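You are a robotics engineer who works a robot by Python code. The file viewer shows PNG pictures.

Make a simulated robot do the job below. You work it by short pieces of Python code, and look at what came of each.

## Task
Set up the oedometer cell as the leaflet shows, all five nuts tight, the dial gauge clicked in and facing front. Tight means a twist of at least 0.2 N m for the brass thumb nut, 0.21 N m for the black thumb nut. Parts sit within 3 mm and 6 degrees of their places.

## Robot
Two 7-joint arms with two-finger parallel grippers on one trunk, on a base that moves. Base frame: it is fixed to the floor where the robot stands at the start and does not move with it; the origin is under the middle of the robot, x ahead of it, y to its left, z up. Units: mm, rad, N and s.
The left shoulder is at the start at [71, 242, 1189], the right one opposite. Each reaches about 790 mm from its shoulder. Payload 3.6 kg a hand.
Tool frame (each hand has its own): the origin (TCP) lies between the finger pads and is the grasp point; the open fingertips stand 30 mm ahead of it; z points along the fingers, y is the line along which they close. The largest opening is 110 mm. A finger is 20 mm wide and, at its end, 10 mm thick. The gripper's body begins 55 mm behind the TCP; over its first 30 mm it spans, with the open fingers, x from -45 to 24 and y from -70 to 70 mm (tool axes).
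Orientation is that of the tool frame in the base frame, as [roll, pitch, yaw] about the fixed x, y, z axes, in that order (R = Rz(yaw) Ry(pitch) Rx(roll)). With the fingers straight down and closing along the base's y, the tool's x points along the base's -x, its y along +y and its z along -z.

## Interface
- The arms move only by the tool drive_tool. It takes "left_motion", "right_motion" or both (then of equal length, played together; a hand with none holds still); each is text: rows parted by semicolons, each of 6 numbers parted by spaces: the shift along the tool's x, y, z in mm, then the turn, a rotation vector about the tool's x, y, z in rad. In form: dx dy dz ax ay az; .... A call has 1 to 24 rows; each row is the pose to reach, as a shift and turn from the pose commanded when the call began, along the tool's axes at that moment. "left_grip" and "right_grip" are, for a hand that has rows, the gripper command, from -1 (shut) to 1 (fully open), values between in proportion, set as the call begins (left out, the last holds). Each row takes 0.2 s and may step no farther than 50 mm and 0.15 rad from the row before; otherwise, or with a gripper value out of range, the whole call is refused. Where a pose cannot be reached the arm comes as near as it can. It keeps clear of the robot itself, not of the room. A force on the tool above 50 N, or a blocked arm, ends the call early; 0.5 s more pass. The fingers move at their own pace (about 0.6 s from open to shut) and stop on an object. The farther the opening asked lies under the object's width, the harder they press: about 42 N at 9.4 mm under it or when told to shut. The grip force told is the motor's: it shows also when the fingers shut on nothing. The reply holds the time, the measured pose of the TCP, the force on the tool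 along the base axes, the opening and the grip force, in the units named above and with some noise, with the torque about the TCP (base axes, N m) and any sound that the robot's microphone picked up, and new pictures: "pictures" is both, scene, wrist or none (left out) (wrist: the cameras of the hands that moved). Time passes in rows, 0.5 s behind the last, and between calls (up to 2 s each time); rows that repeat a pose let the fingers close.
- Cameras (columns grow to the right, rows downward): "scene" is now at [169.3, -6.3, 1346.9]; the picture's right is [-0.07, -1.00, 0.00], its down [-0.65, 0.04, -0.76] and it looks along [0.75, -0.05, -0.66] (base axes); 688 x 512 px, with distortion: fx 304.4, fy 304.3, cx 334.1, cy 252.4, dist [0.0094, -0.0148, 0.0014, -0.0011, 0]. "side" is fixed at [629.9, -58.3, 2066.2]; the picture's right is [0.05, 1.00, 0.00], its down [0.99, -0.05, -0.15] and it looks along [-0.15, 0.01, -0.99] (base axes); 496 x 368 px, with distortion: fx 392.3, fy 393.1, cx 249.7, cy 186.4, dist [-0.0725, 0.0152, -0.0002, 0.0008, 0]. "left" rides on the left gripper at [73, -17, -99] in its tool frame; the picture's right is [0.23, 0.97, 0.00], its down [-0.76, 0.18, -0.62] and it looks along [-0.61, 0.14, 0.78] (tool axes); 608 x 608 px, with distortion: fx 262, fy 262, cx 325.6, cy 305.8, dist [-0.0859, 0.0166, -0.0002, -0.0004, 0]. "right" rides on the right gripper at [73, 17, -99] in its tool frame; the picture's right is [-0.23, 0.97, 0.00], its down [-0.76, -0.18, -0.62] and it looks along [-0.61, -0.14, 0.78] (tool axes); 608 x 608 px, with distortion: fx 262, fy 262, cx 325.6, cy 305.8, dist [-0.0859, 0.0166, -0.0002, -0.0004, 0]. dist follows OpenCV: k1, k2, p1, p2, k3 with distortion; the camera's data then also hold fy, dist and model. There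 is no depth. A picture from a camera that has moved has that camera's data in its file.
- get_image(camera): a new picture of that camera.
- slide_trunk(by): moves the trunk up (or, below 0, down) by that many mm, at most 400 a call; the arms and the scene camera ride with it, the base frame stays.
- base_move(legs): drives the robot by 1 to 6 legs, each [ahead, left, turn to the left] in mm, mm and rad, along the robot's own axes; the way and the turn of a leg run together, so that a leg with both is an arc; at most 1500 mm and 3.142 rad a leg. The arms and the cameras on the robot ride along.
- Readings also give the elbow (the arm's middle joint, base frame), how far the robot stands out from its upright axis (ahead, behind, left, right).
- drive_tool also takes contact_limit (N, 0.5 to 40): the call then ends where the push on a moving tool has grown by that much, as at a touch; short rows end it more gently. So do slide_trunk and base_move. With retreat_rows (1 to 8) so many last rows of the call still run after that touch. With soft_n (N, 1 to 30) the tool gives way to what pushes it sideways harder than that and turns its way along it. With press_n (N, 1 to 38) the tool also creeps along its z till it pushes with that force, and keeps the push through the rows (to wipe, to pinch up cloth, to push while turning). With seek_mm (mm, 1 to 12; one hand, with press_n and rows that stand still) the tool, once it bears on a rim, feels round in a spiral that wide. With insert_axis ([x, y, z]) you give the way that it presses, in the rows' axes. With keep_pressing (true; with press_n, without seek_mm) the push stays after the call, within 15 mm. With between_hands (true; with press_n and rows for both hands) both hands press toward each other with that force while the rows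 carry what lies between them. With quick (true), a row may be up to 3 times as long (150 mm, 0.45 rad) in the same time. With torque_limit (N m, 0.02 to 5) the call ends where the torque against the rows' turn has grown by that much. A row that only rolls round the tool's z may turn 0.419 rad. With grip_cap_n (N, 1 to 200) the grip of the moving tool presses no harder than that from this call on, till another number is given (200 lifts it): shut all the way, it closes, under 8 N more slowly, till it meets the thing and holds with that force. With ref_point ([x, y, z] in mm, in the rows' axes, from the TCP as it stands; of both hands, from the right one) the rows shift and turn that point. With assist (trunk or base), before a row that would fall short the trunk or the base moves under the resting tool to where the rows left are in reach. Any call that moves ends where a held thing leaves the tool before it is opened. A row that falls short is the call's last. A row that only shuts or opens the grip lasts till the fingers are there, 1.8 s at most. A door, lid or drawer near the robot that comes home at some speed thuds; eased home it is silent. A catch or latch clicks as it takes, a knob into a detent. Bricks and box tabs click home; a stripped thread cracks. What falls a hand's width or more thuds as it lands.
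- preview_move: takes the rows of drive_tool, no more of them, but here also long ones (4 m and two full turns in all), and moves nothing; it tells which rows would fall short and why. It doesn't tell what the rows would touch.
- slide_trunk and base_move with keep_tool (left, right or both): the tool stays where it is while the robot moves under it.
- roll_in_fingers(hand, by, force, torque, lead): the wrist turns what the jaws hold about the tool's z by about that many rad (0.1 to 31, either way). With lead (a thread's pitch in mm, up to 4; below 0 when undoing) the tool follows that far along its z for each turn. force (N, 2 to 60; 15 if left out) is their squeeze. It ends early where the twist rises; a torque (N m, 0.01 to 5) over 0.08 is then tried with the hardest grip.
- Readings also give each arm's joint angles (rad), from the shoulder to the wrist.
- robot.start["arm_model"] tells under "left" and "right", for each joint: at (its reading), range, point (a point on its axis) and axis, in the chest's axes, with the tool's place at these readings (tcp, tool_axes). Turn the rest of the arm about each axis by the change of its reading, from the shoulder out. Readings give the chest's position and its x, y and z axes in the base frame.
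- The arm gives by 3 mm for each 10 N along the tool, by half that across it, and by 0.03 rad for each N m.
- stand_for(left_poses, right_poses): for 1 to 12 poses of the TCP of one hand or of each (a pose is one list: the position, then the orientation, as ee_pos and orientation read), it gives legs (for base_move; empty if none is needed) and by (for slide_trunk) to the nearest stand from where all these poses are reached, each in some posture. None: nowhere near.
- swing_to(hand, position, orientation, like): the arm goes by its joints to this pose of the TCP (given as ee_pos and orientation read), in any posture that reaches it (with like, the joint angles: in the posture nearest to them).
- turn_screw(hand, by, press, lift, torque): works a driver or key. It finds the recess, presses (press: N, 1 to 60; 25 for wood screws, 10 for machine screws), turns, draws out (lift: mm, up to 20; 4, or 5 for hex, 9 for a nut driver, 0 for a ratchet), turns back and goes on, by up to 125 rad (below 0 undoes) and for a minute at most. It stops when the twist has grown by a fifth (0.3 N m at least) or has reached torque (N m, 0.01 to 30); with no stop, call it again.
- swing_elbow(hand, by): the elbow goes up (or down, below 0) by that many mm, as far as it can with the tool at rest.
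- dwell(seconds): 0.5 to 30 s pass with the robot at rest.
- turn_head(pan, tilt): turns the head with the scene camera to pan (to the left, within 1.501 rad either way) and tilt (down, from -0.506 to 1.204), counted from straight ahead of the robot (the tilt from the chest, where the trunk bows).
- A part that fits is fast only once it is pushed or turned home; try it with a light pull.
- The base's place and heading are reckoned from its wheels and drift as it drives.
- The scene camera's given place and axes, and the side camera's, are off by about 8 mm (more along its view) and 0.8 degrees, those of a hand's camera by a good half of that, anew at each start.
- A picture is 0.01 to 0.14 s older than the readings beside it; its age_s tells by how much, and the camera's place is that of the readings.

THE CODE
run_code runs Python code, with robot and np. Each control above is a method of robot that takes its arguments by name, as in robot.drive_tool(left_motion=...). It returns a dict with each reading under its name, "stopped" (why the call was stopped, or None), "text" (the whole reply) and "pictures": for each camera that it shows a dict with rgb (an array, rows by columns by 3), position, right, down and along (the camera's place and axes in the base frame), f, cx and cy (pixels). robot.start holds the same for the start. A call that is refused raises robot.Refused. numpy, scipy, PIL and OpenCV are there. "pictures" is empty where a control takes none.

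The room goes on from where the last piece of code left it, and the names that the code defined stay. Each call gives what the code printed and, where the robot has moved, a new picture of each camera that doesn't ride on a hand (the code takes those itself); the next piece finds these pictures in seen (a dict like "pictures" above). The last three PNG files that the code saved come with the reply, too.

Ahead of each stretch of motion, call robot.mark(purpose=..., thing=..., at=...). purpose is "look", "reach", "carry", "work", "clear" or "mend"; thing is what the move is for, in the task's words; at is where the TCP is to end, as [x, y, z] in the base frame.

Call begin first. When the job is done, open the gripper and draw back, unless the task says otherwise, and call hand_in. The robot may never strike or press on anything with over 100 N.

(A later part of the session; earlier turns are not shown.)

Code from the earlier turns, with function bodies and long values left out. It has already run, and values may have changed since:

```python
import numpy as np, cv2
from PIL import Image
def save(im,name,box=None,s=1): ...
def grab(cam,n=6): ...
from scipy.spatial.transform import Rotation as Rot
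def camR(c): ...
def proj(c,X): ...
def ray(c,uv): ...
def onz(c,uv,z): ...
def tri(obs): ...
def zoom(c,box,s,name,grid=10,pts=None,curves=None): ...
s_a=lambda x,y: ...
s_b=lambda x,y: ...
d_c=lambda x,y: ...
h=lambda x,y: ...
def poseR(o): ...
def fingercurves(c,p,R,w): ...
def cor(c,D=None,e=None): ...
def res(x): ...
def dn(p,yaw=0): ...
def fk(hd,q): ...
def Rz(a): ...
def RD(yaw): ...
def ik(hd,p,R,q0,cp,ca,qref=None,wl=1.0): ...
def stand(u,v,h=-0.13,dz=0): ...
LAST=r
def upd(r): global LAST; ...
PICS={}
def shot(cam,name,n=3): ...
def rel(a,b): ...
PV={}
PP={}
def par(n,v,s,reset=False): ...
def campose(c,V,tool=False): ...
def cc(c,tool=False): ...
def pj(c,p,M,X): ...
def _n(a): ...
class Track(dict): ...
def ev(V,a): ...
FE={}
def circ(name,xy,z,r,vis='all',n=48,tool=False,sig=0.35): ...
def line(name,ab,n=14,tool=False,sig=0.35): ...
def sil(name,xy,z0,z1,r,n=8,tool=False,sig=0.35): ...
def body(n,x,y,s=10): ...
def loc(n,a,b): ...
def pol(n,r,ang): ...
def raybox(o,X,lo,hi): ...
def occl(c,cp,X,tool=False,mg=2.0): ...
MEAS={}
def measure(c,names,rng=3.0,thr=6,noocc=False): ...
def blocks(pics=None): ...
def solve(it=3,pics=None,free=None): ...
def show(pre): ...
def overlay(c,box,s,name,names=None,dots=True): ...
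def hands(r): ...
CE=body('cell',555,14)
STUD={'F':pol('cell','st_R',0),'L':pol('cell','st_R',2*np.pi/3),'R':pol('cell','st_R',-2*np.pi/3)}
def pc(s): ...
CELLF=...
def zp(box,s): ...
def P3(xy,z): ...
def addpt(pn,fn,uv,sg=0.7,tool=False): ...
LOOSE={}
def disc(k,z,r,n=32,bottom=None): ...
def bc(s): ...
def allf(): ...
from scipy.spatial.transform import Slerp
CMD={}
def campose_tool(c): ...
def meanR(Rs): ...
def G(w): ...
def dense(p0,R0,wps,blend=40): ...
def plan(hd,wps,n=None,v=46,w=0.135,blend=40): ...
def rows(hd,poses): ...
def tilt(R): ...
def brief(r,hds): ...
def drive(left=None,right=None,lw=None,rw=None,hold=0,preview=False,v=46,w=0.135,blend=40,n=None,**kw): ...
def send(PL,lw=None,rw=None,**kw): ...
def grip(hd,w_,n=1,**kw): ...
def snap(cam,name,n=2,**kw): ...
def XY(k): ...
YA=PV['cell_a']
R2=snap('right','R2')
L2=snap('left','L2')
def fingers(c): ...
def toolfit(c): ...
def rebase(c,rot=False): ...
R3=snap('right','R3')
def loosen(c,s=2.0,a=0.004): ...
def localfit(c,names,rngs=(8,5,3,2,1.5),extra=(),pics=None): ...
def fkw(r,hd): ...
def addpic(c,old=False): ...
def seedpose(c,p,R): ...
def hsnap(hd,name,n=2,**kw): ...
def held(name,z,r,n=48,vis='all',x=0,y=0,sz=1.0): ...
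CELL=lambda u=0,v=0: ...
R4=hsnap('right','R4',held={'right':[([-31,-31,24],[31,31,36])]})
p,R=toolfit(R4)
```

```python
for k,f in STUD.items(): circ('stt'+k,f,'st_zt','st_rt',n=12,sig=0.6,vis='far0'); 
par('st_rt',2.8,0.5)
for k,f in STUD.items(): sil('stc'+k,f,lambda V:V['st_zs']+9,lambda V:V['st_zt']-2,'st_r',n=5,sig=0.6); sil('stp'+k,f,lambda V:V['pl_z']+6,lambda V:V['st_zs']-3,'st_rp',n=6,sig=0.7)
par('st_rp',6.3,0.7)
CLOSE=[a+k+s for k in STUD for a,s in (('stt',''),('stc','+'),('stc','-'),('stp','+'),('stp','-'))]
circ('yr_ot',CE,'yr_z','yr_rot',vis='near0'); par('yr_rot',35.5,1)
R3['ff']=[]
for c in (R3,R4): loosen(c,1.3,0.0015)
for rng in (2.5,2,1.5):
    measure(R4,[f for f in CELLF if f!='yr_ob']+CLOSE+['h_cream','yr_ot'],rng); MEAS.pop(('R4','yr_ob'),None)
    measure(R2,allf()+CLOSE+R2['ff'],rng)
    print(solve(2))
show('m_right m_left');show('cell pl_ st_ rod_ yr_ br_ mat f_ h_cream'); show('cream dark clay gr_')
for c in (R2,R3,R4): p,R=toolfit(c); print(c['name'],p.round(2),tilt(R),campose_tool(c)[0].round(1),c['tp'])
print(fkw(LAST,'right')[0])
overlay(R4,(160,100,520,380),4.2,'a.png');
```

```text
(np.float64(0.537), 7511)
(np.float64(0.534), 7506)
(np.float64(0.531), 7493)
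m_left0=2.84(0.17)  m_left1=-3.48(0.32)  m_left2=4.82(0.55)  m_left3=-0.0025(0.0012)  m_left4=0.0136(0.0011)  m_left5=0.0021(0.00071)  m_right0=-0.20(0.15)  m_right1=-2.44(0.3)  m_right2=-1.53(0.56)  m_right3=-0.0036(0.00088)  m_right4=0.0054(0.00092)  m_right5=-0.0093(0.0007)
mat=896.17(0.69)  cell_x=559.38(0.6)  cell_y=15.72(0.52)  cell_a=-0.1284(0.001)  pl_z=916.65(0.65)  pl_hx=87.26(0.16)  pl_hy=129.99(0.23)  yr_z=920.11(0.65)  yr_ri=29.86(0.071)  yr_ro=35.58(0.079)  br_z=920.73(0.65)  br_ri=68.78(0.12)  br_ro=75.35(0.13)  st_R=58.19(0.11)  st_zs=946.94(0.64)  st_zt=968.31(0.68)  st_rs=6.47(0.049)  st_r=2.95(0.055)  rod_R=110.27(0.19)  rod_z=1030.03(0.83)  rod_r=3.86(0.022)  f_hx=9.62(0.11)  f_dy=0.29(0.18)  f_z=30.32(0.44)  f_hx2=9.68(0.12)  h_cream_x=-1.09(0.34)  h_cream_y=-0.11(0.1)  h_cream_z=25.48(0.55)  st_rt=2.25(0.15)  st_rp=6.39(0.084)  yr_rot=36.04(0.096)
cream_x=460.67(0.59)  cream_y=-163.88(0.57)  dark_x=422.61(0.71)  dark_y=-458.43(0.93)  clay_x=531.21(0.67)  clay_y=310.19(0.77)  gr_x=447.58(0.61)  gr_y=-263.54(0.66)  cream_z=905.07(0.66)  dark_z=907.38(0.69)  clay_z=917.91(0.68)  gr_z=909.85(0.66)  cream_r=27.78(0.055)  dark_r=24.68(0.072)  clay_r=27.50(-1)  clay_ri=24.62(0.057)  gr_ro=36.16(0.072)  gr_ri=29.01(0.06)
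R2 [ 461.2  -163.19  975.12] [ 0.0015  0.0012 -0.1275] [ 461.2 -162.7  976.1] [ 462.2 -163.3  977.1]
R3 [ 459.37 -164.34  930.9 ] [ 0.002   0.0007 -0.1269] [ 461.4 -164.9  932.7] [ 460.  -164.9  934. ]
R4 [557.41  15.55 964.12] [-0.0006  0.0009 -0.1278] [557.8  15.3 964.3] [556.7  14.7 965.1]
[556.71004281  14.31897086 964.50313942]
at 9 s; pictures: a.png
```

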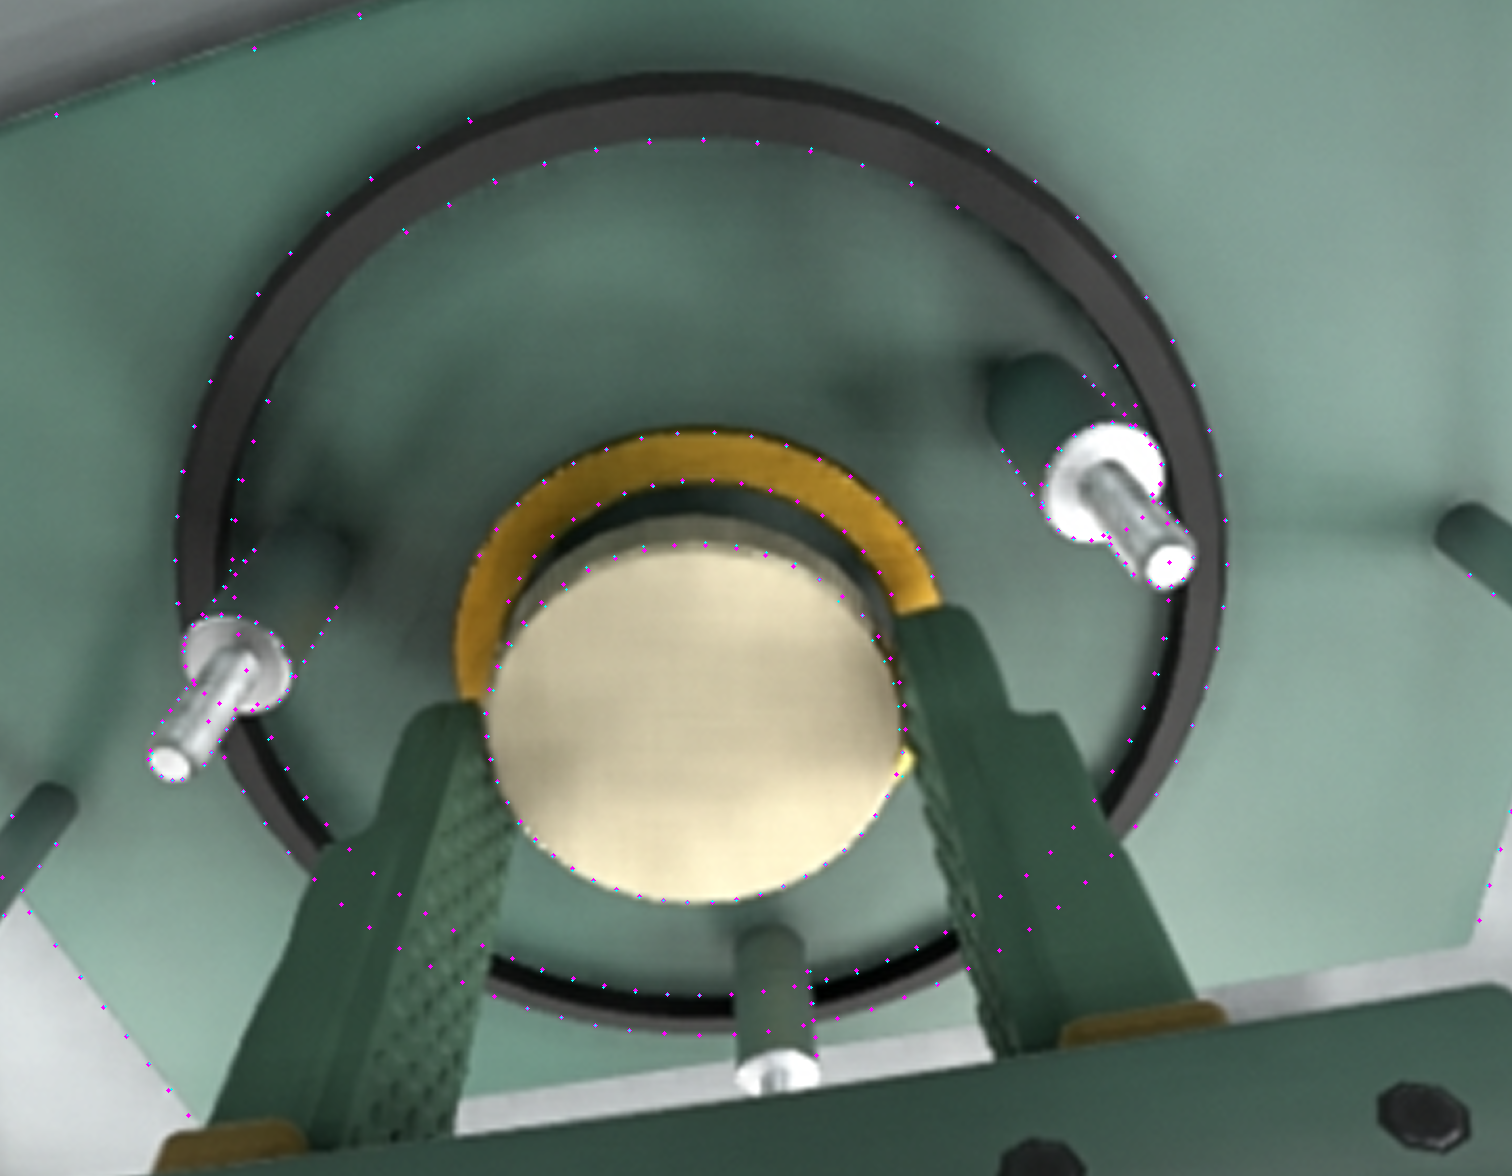

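```python
def hoff(n): return np.array([PV[n+'_x'],PV[n+'_y'],PV[n+'_z']])
def lower(hd,xy,z,R=None,zc=None,fast=6,slow=1.2,zs=3,hold=2,**kw):
    # down to z: sideways correction done by height zc, last zs mm in short rows
    p0,R0=CMD[hd]; R1=R0 if R is None else (R if np.ndim(R)==2 else RD(R))
    zz=[]; 
    if p0[2]-(z+zs)>0.5:
        n=int(np.ceil((p0[2]-z-zs)/fast)); zz+=list(np.linspace(p0[2],z+zs,n+1)[1:])
    a=zz[-1] if zz else p0[2]; n=max(1,int(np.ceil(abs(a-z)/slow))); zz+=list(np.linspace(a,z,n+1)[1:])
    zc=zz[0] if zc is None else zc
    sl=Slerp([0,1],Rot.from_matrix(np.array([R0,R1]))); PL=[]
    for q in zz:
        f=float(np.clip((p0[2]-q)/max(p0[2]-zc,1e-6),0,1)); PL.append((np.r_[p0[:2]+f*(np.array(xy)-p0[:2]),q],sl(f).as_matrix()))
    return send({hd:PL+[PL[-1]]*hold},**kw)
rebase(R4)
o=CMD['right'][1]@hoff('h_cream')
r=lower('right',CELL()-o[:2],949.8,fast=4,contact_limit=4)
R5=hsnap('right','R5',held={'right':[([-31,-31,24],[31,31,36])]})
CF=[f for f in CELLF if f!='yr_ob']+CLOSE+['yr_ot']
print(localfit(R5,CF+['h_cream'],rngs=(4,3,2,1.5),extra=['h_cream']))
def report(c,hn=None,tgt=None):
    p,R=toolfit(c); print('tool',p.round(2),tilt(R),'vs cmd',(p-c['cmd'][0]).round(2))
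    if hn:
        q=p+R@hoff(hn); print(hn,hoff(hn).round(2),'world',q.round(2),'' if tgt is None else ('off',(q[:2]-tgt).round(2)))
report(R5,'h_cream',CELL())
overlay(R5,(200,150,460,350),5.5,'a.png',dots=False,names=['h_cream']);
```

```text
right fit [557.41  15.55 964.12] [-0.0006  0.0009 -0.1278] minus cmd [-1.63 -0.47  2.12] [-0.0005  0.001   0.0002]
right: t=10.5 p=[560.0, 16.1, 953.7] cmd=[558.3  16.  953.8] rpy=[ 0.0016 -0.001  -0.1266] F=[0.5, 0.2, -0.6] T=[0.03, -0.01, 0.01] w=54.8 gf=16.7 q=[1.669, 0.068, -1.669, 1.606, -2.169, 1.773, -2.159]
  >> stopped in row 5 (right hand): the force on the tool changed by as much as was asked; the commanded pose now lies on the row's line, as far along as the tool got ["right joints allow a turn about the tool's z of: [5.585, -0.873]", "stopped in row 5 (right hand): the force on the tool changed by as much as was asked; the commanded pose now lies on the row's line, as far along as the tool got"]
(np.float64(0.679), 277)
tool [559.35  16.91 952.92] [-0.001   0.001  -0.1279] vs cmd [ 1.03  0.94 -0.87]
h_cream [-0.21  0.14 24.2 ] world [559.55  17.   928.73] ('off', array([0.17, 1.28]))
at 10 s; pictures: scene, side, a.png
```

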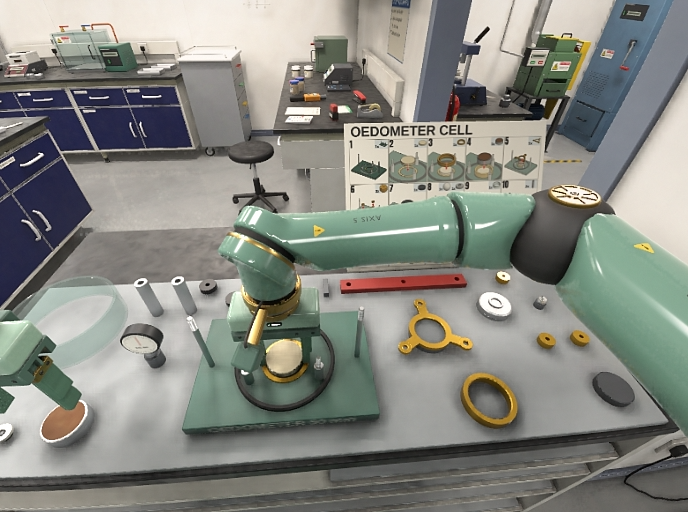

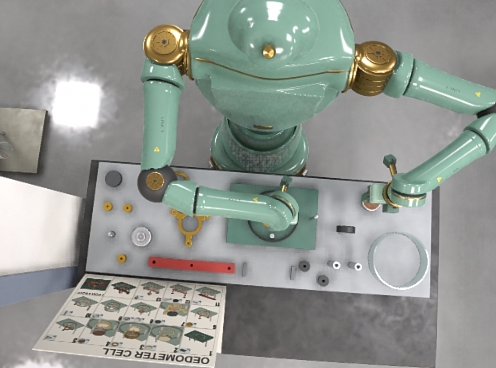

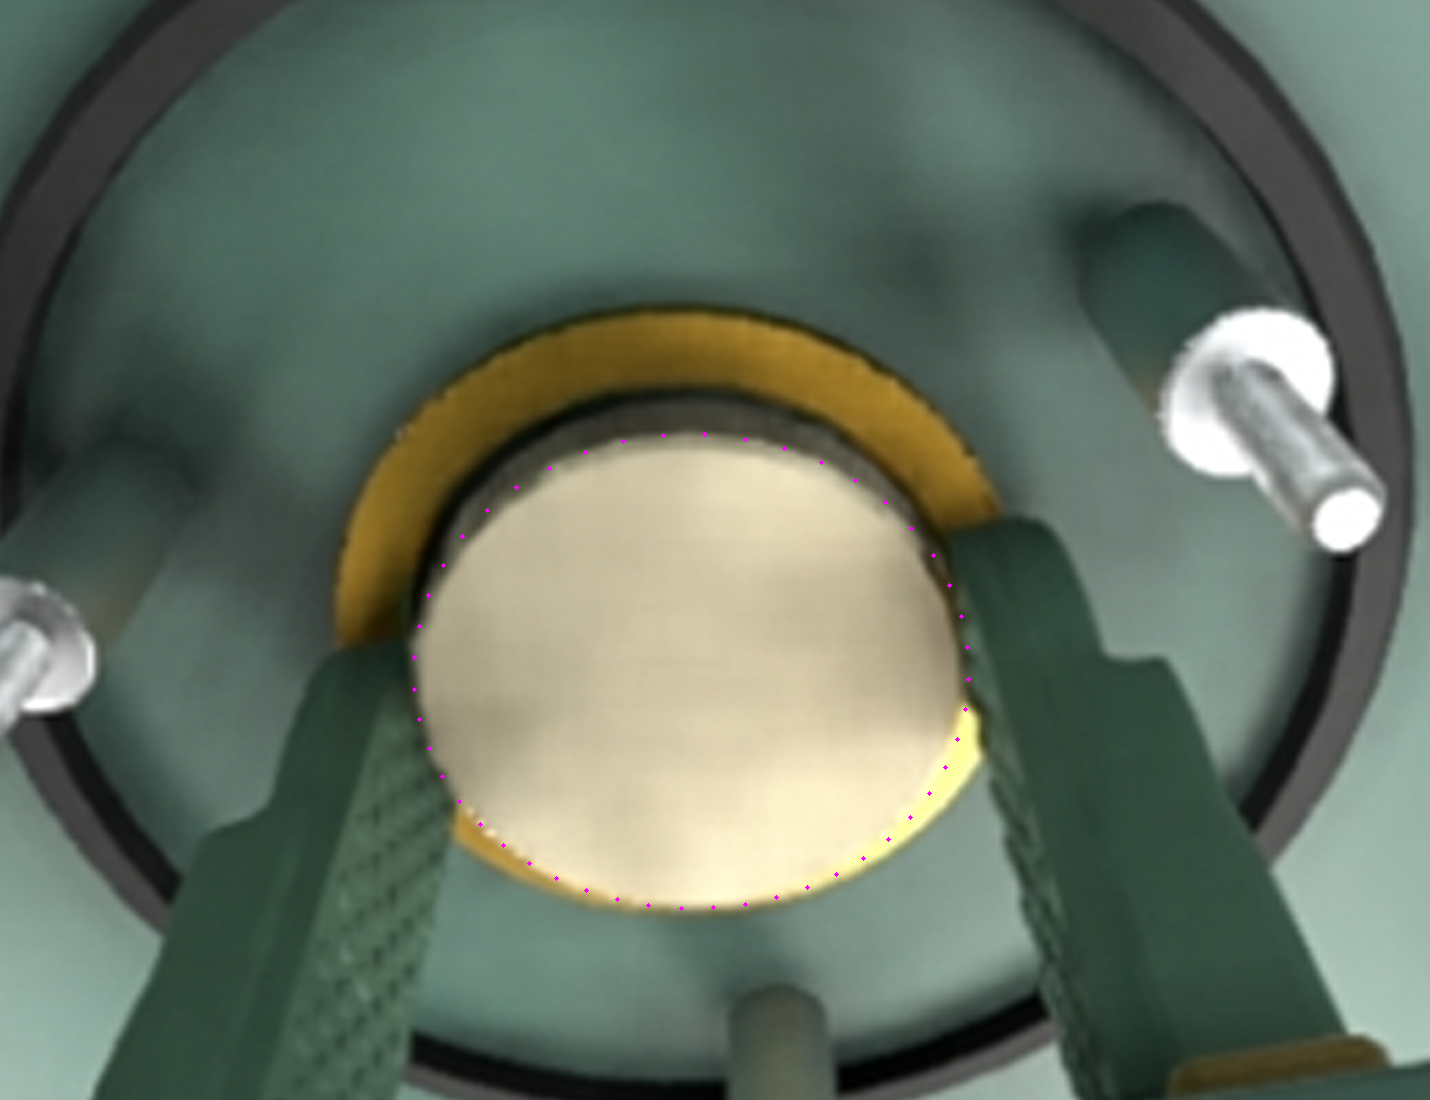

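```python
CP1=np.array([186.6,15.6,1191.9]); CA1=_n(np.array(LAST['chest axes'])).T
def fkc(r,hd):
    p,R,_,_=fk(hd,r[hd+'_joint angles']); return CP1+CA1@p
print(fkc({'right_joint angles':[1.686, 0.077, -1.655, 1.623, -2.162, 1.794, -2.161]},'right').round(2),fkc(LAST,'right').round(2),LAST['chest position'])
MEAS.pop(('R5','h_cream'))
PV['h_cream_x'],PV['h_cream_y'],PV['h_cream_z']=-1.09,-0.11,25.48
rebase(R5)
r=lower('right',CELL()-o[:2],949.6,slow=0.9,zs=4,contact_limit=6)
print(fkc(LAST,'right').round(2))
R6=hsnap('right','R6',held={'right':[([-31,-31,24],[31,31,36])]})
print(localfit(R6,[f for f in CF if f not in('yr_i','yr_ib','yr_o')],rngs=(4,3,2,1.5)))
report(R6,'h_cream',CELL())
overlay(R6,(200,150,460,350),5.5,'a.png',dots=False,names=['h_cream']);
```

```text
[557.84  14.12 963.23] [559.59  16.14 952.81] [185.4, 15.7, 1193.1]
right fit [559.35  16.91 952.92] [-0.001   0.001  -0.1279] minus cmd [ 1.03  0.94 -0.87] [-0.0009  0.0011  0.0002]
right: t=11.9 p=[559.8, 15.7, 953.3] cmd=[559.2  16.8 952.8] rpy=[ 0.0016 -0.001  -0.1266] F=[-0.6, 1.1, 1.7] T=[0.06, -0.03, 0.0] w=54.8 gf=17.0 q=[1.669, 0.07, -1.67, 1.607, -2.169, 1.772, -2.159]
  >> stopped in row 4 (right hand): the force on the tool changed by as much as was asked; the commanded pose now lies on the row's line, as far along as the tool got ["right joints allow a turn about the tool's z of: [5.585, -0.873]", "stopped in row 4 (right hand): the force on the tool changed by as much as was asked; the commanded pose now lies on the row's line, as far along as the tool got"]
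[559.82  15.35 952.47]
(np.float64(0.654), 231)
tool [559.12  16.51 952.53] [-0.0011  0.0009 -0.1281] vs cmd [-0.06 -0.25 -0.26]
h_cream [-1.09 -0.11 25.48] world [560.16  16.24 927.05] ('off', array([0.78, 0.52]))
at 12 s; pictures: scene, side, a.png
```

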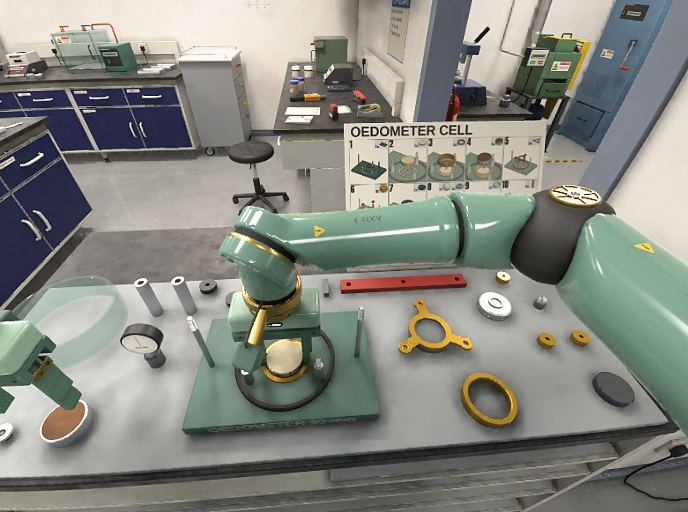

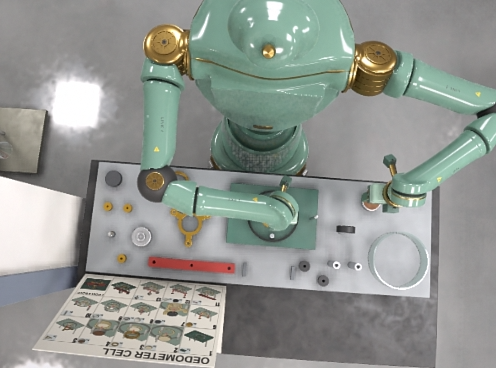

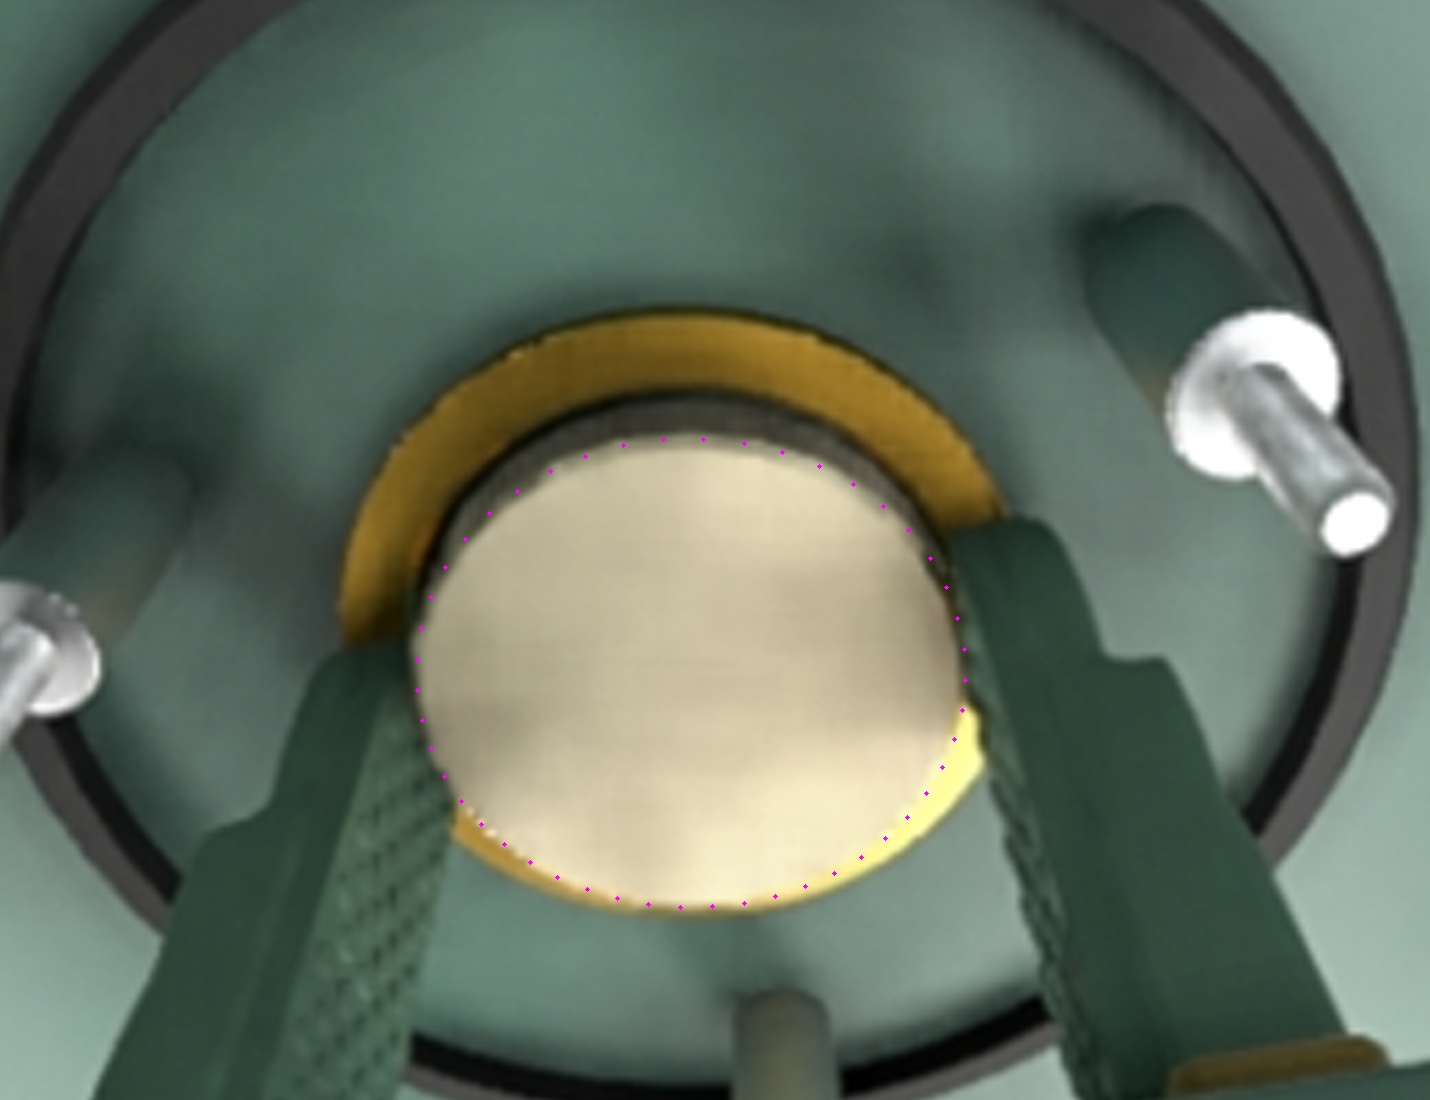

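```python
robot.mark(purpose='clear',thing='cream porous stone',at=[*CELL(),1075])
r=grip('right',66)
R7=hsnap('right','R7')
print(localfit(R7,[f for f in CF if f not in('yr_i','yr_ib','yr_o')],rngs=(4,3,2,1.5)))
report(R7)
a=overlay(R6,(260,200,400,335),5.4,None,dots=False,names=['h_cream']); b=overlay(R7,(260,200,400,335),5.4,None,dots=False,names=['h_cream'])
Image.fromarray(np.hstack([a,b])).save('a.png')
Sx=snap('scene','Sx',4); zoom(Sx,(245,325,325,395),14,'b.png');
```

```text
right: t=12.4 p=[560.2, 15.6, 953.3] cmd=[559.2  16.8 952.8] rpy=[ 0.0016 -0.001  -0.1266] F=[-0.9, -0.5, 1.8] T=[0.07, -0.04, 0.03] w=65.9 gf=0.0 q=[1.669, 0.07, -1.67, 1.606, -2.168, 1.772, -2.161]
  >> None ['left_mean force: [-0.16, -0.15, -0.44]', 'right_mean force: [-0.2, -0.22, 1.49]', "right joints allow a turn about the tool's z of: [5.585, -0.873]"]
(np.float64(0.639), 233)
tool [559.55  16.5  952.58] [-0.0014  0.0013 -0.1283] vs cmd [ 0.37 -0.27 -0.21]
at 12 s; pictures: scene, side, a.png, b.png
```

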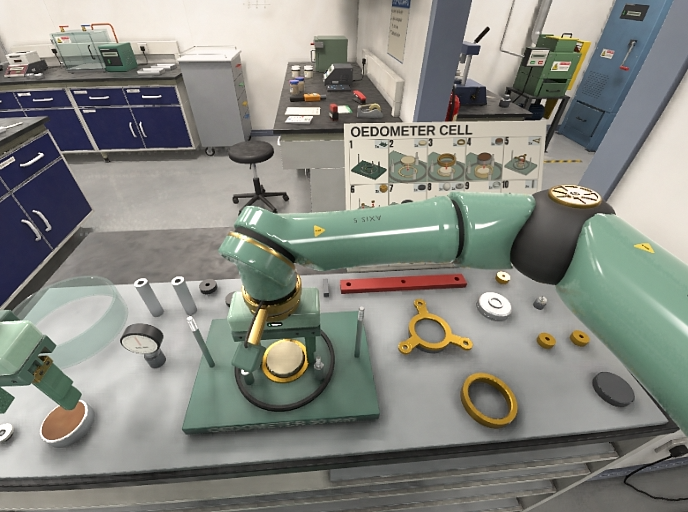

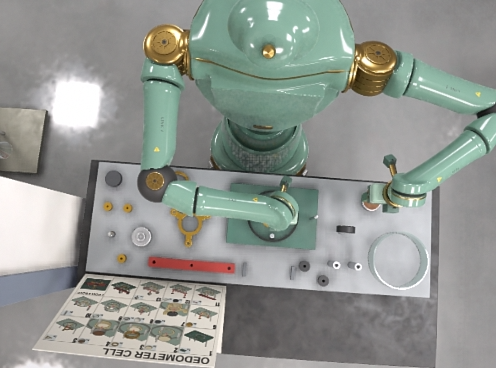

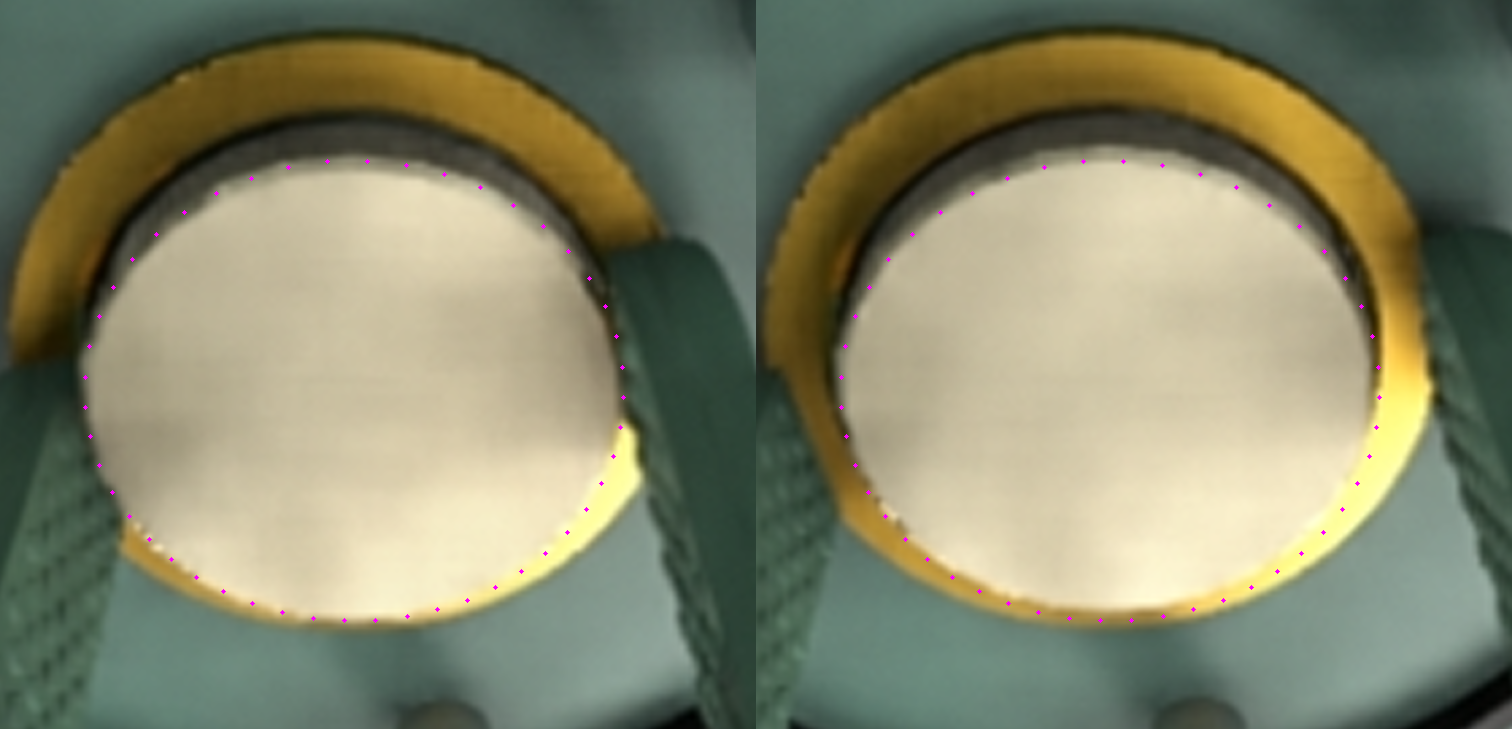

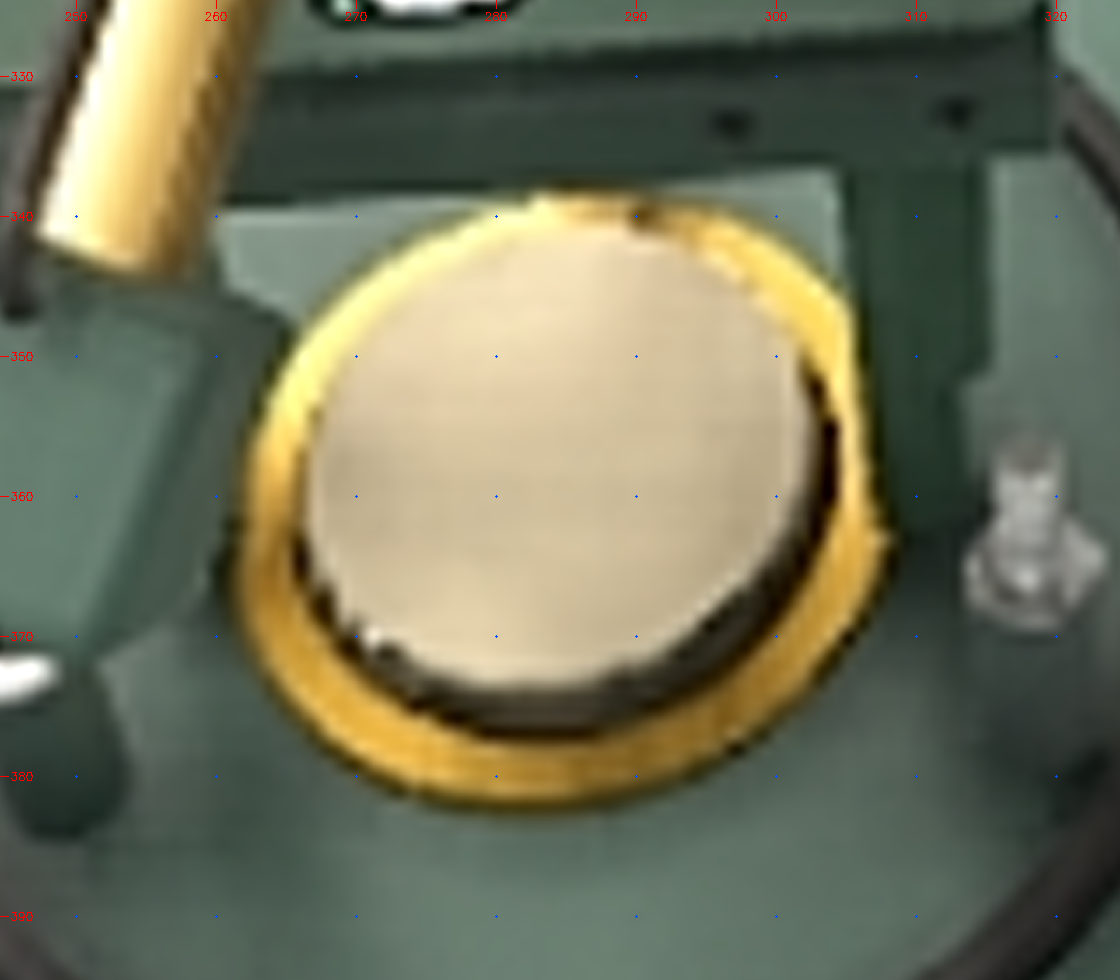

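```python
def placed(name,xy,z,r,n=48,vis='all',sz=1.5,sig=0.35):
    par(name+'_x',xy[0],2,True);par(name+'_y',xy[1],2,True);par(name+'_z',z,sz,True)
    circ(name,lambda V:(V[name+'_x'],V[name+'_y']),name+'_z',r,n=n,vis=vis,sig=sig); return name
placed('p_cream',CELL(),925.6,'cream_r'); FE['p_cream']['col']=[0,0,1.]
for rng in (3,2,1.5):
    measure(R7,['p_cream'],rng,noocc=True); measure(Sx,['p_cream'],rng,noocc=True)
    solve(2,pics=['R7'],free=lambda k:k.startswith('p_cream'))
show('p_cream'); print(CELL()); MEAS.pop(('Sx','p_cream'))
LOOSE.pop('cream')
rebase(R7)
robot.mark(purpose='reach',thing='brass guide ring',at=[*XY('gr'),934])
z0=CMD['right'][0]
# first the fingers leave the seat, then they open wider on the way
drive(right=[([*z0[:2],1075],YA),([*XY('gr'),1075],YA),([*XY('gr'),965],YA)],blend=70,rw=86,hold=2)
R8=hsnap('right','R8'); R8['ff']=fingers(R8)
CF=[f for f in CF if f not in('yr_i','yr_ib','yr_o')]
LF=lambda:sum(LOOSE.values(),[])
print(localfit(R8,CF+LF(),rngs=(4,3,2,1.5))); report(R8); print(fkc(LAST,'right').round(2))
overlay(R8,(0,150,608,400),2.5,'a.png');
```

```text
p_cream_x=559.53(0.11)  p_cream_y=16.17(0.064)  p_cream_z=926.29(0.18)
[559.38131481  15.72178068]
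right fit [559.55  16.5  952.58] [-0.0014  0.0013 -0.1283] minus cmd [ 0.37 -0.27 -0.21] [-0.0013  0.0015 -0.0003]
right: t=15.7 p=[448.6, -264.1, 964.2] cmd=[ 447.6 -263.5  965. ] rpy=[ 0.0016 -0.001  -0.1266] F=[0.2, 0.2, -0.3] T=[-0.03, 0.01, -0.01] w=85.9 gf=0.1 q=[1.714, 1.103, -1.719, 2.368, -2.224, 1.77, -2.428]
  >> None ['left_mean force: [-0.11, -0.1, 0.2]', 'right_mean force: [0.38, 0.01, -0.12]', "right joints allow a turn about the tool's z of: [5.934, -0.698]"]
(np.float64(0.704), 201)
tool [ 447.29 -265.4   963.17] [ 0.0008  0.0018 -0.127 ] vs cmd [-0.29 -1.86 -1.83]
[ 448.35 -265.46  962.64]
at 16 s; pictures: scene, side, a.png
```

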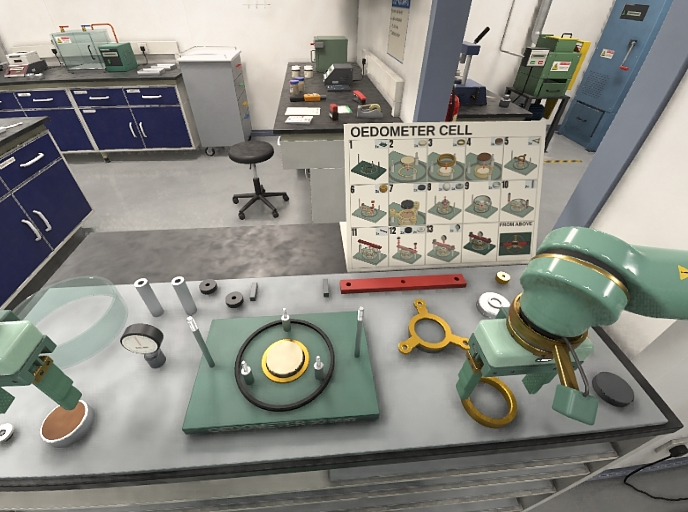

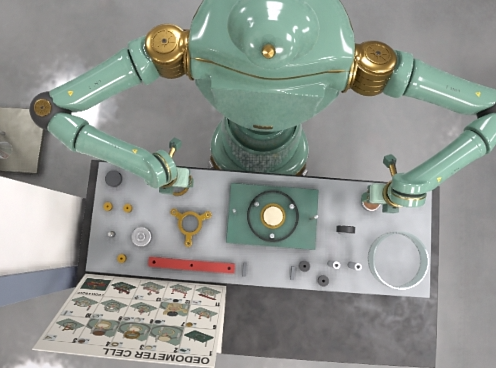

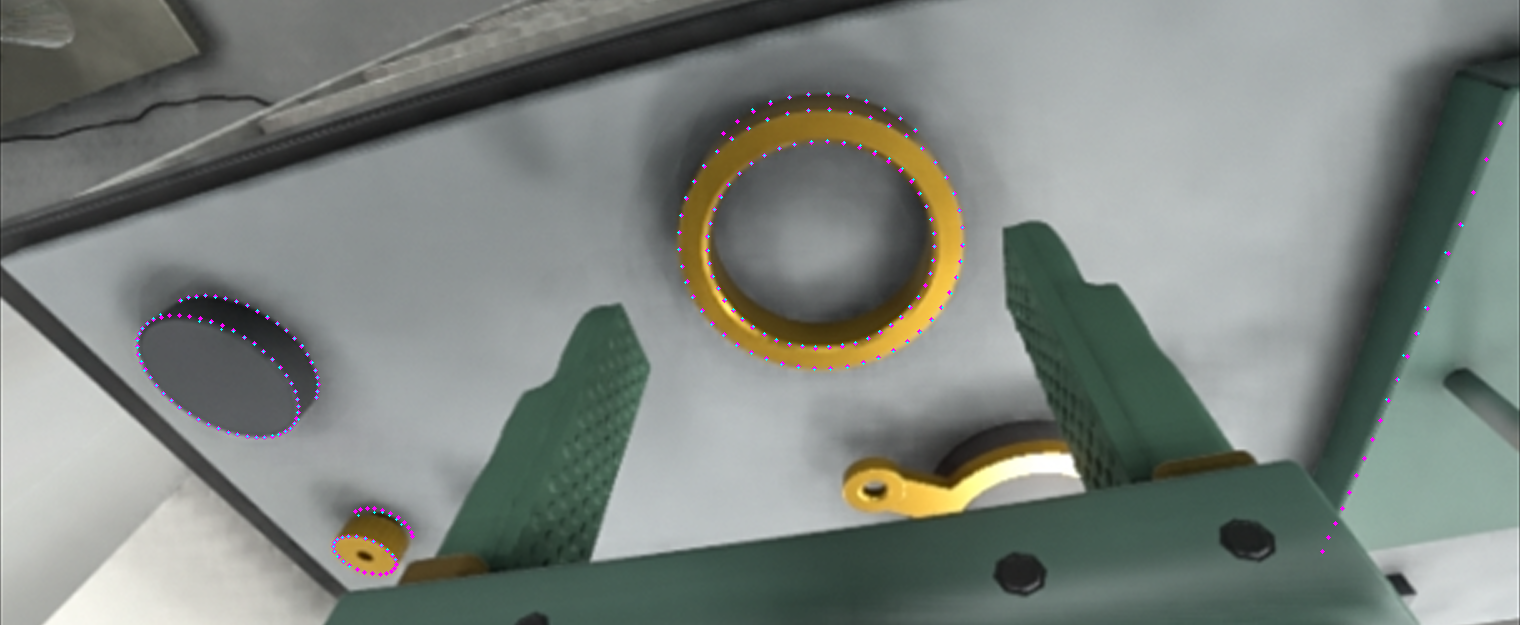

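```python
rebase(R8)
drive(right=[([*XY('gr'),934],YA)],v=25)
grip('right',67.5)
LOOSE_gr=LOOSE.pop('gr')
robot.mark(purpose='carry',thing='brass guide ring',at=[*CELL(),958])
drive(right=[([*CMD['right'][0][:2],1080],YA),([*CELL(),1080],YA),([*CELL(),971],YA)],blend=70)
R9=hsnap('right','R9',held={'right':[([-38,-38,22],[38,38,40])]})
held('h_gr',934-PV['gr_z'],'gr_ro'); circ('h_gr_i',lambda V:(V['h_gr_x'],V['h_gr_y']),'h_gr_z','gr_ri',tool=True); FE['h_gr_i']['noocc']=True
print(localfit(R9,CF+['h_gr','h_gr_i'],rngs=(5,3,2,1.5),extra=['h_gr'])); report(R9,'h_gr',XY('p_cream')); print(fkc(LAST,'right').round(2))
overlay(R9,(160,100,520,380),4.2,'a.png');
```

```text
right fit [ 447.29 -265.4   963.17] [ 0.0008  0.0018 -0.127 ] minus cmd [-0.29 -1.86 -1.83] [0.001  0.0017 0.0011]
right: t=16.7 p=[447.3, -263.2, 936.3] cmd=[ 447.6 -263.5  934. ] rpy=[ 0.0016  0.001  -0.1266] F=[-1.0, 0.5, -1.2] T=[-0.05, -0.01, -0.01] w=85.9 gf=0.1 q=[1.646, 1.086, -1.752, 2.351, -2.285, 1.71, -2.389]
  >> None ["right joints allow a turn about the tool's z of: [5.934, -0.698]"]
right: t=17.3 p=[447.6, -263.2, 936.1] cmd=[ 447.6 -263.5  934. ] rpy=[ 0.0016  0.001  -0.1266] F=[-0.4, -0.4, 1.0] T=[0.05, -0.07, 0.02] w=71.5 gf=16.1 q=[1.644, 1.086, -1.752, 2.349, -2.285, 1.709, -2.391]
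  >> None ['left_mean force: [-0.23, 0.09, 0.34]', 'right_mean force: [-0.26, -0.01, 0.14]', "right joints allow a turn about the tool's z of: [5.934, -0.698]"]
right: t=21.0 p=[559.1, 19.0, 970.7] cmd=[559.4  15.7 971. ] rpy=[ 0.0016  0.001  -0.1266] F=[0.8, 0.5, -2.3] T=[0.03, 0.0, 0.02] w=71.5 gf=16.1 q=[1.712, 0.063, -1.662, 1.613, -2.131, 1.787, -2.155]
  >> None ["right joints allow a turn about the tool's z of: [5.585, -0.873]"]
(np.float64(0.867), 214)
tool [559.73  15.21 969.49] [ 3.000e-04  1.000e-04 -1.302e-01] vs cmd [ 0.35 -0.51 -1.51]
h_gr [1.000e-02 2.000e-02 2.329e+01] world [559.72  15.24 946.2 ] ('off', array([ 0.2 , -0.93]))
[557.76  18.26 970.1 ]
at 21 s; pictures: scene, side, a.png
```

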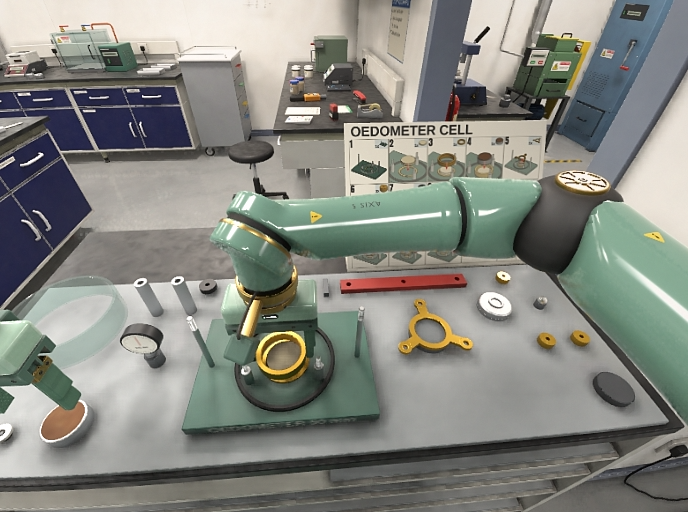

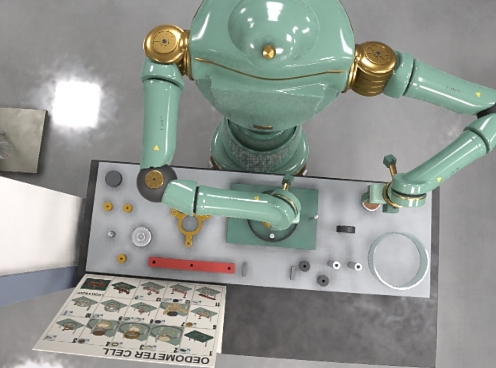

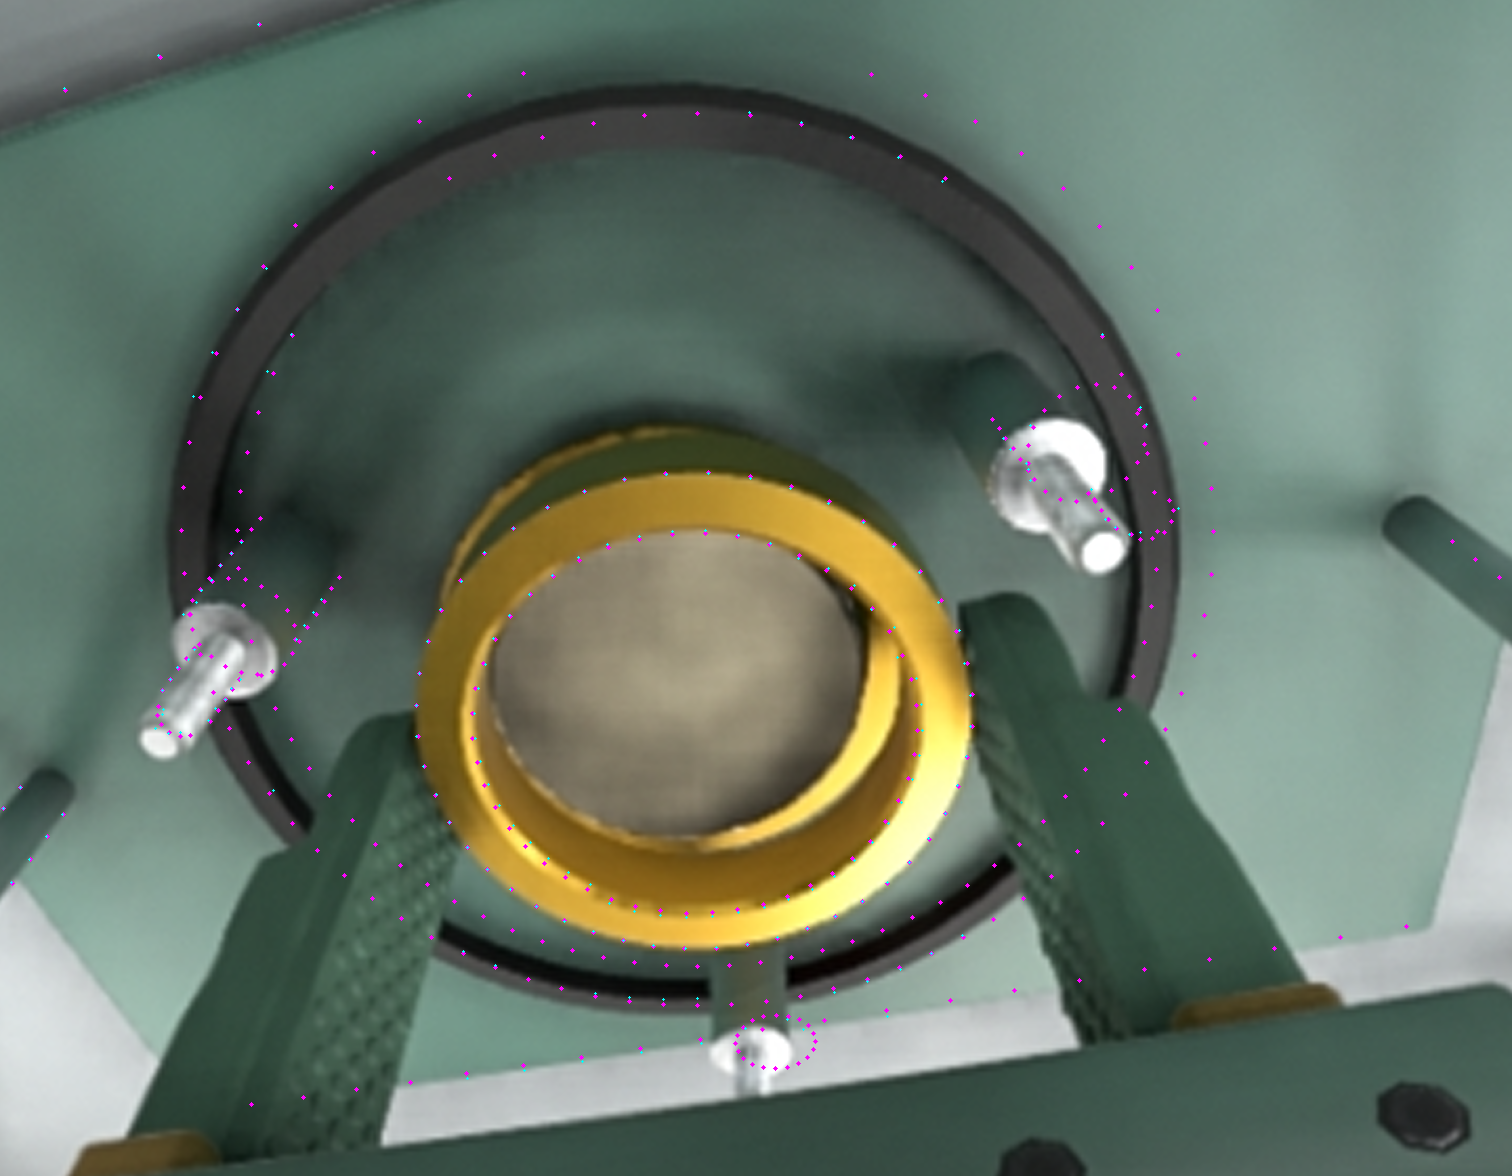

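```python
np.set_printoptions(suppress=True,linewidth=200)
def seedp(c):
    hd=c['cam']; return (fkw(LAST,hd)[0]+c['tp']+campose_tool(c)[0])/3
def hsnap(hd,name,n=2,**kw):
    c=snap(hd,name,n,**kw); p=seedp(c); c['seed']=p; seedpose(c,p,CMD[hd][1]); c['hands'][hd]=(p,CMD[hd][1],c['w']); c['cmd']=CMD[hd]; return c
def report(c,hn=None,tgt=None):
    p,R=toolfit(c); print('tool',p.round(2),tilt(R),'vs cmd',(p-c['cmd'][0]).round(2),'vs seed',(p-c['seed']).round(2))
    if hn:
        q=p+R@hoff(hn); print(hn,hoff(hn).round(2),'world',q.round(2),'' if tgt is None else ('off',(q[:2]-tgt).round(2)))
R9['seed']=seedp(R9); seedpose(R9,R9['seed'],CMD['right'][1])
print(localfit(R9,CF+['h_gr','h_gr_i'],rngs=(6,4,3,2,1.5),extra=['h_gr'])); report(R9,'h_gr',XY('p_cream'))
overlay(R9,(160,100,520,380),4.2,'a.png');
```

```text
(np.float64(0.686), 361)
tool [557.44  19.88 970.63] [-0.0011  0.001  -0.128 ] vs cmd [-1.94  4.16 -0.37] vs seed [-0.33  0.72  0.14]
h_gr [ 0.    0.01 23.3 ] world [557.41  19.86 947.33] ('off', array([-2.11,  3.7 ]))
at 21 s; pictures: a.png
```

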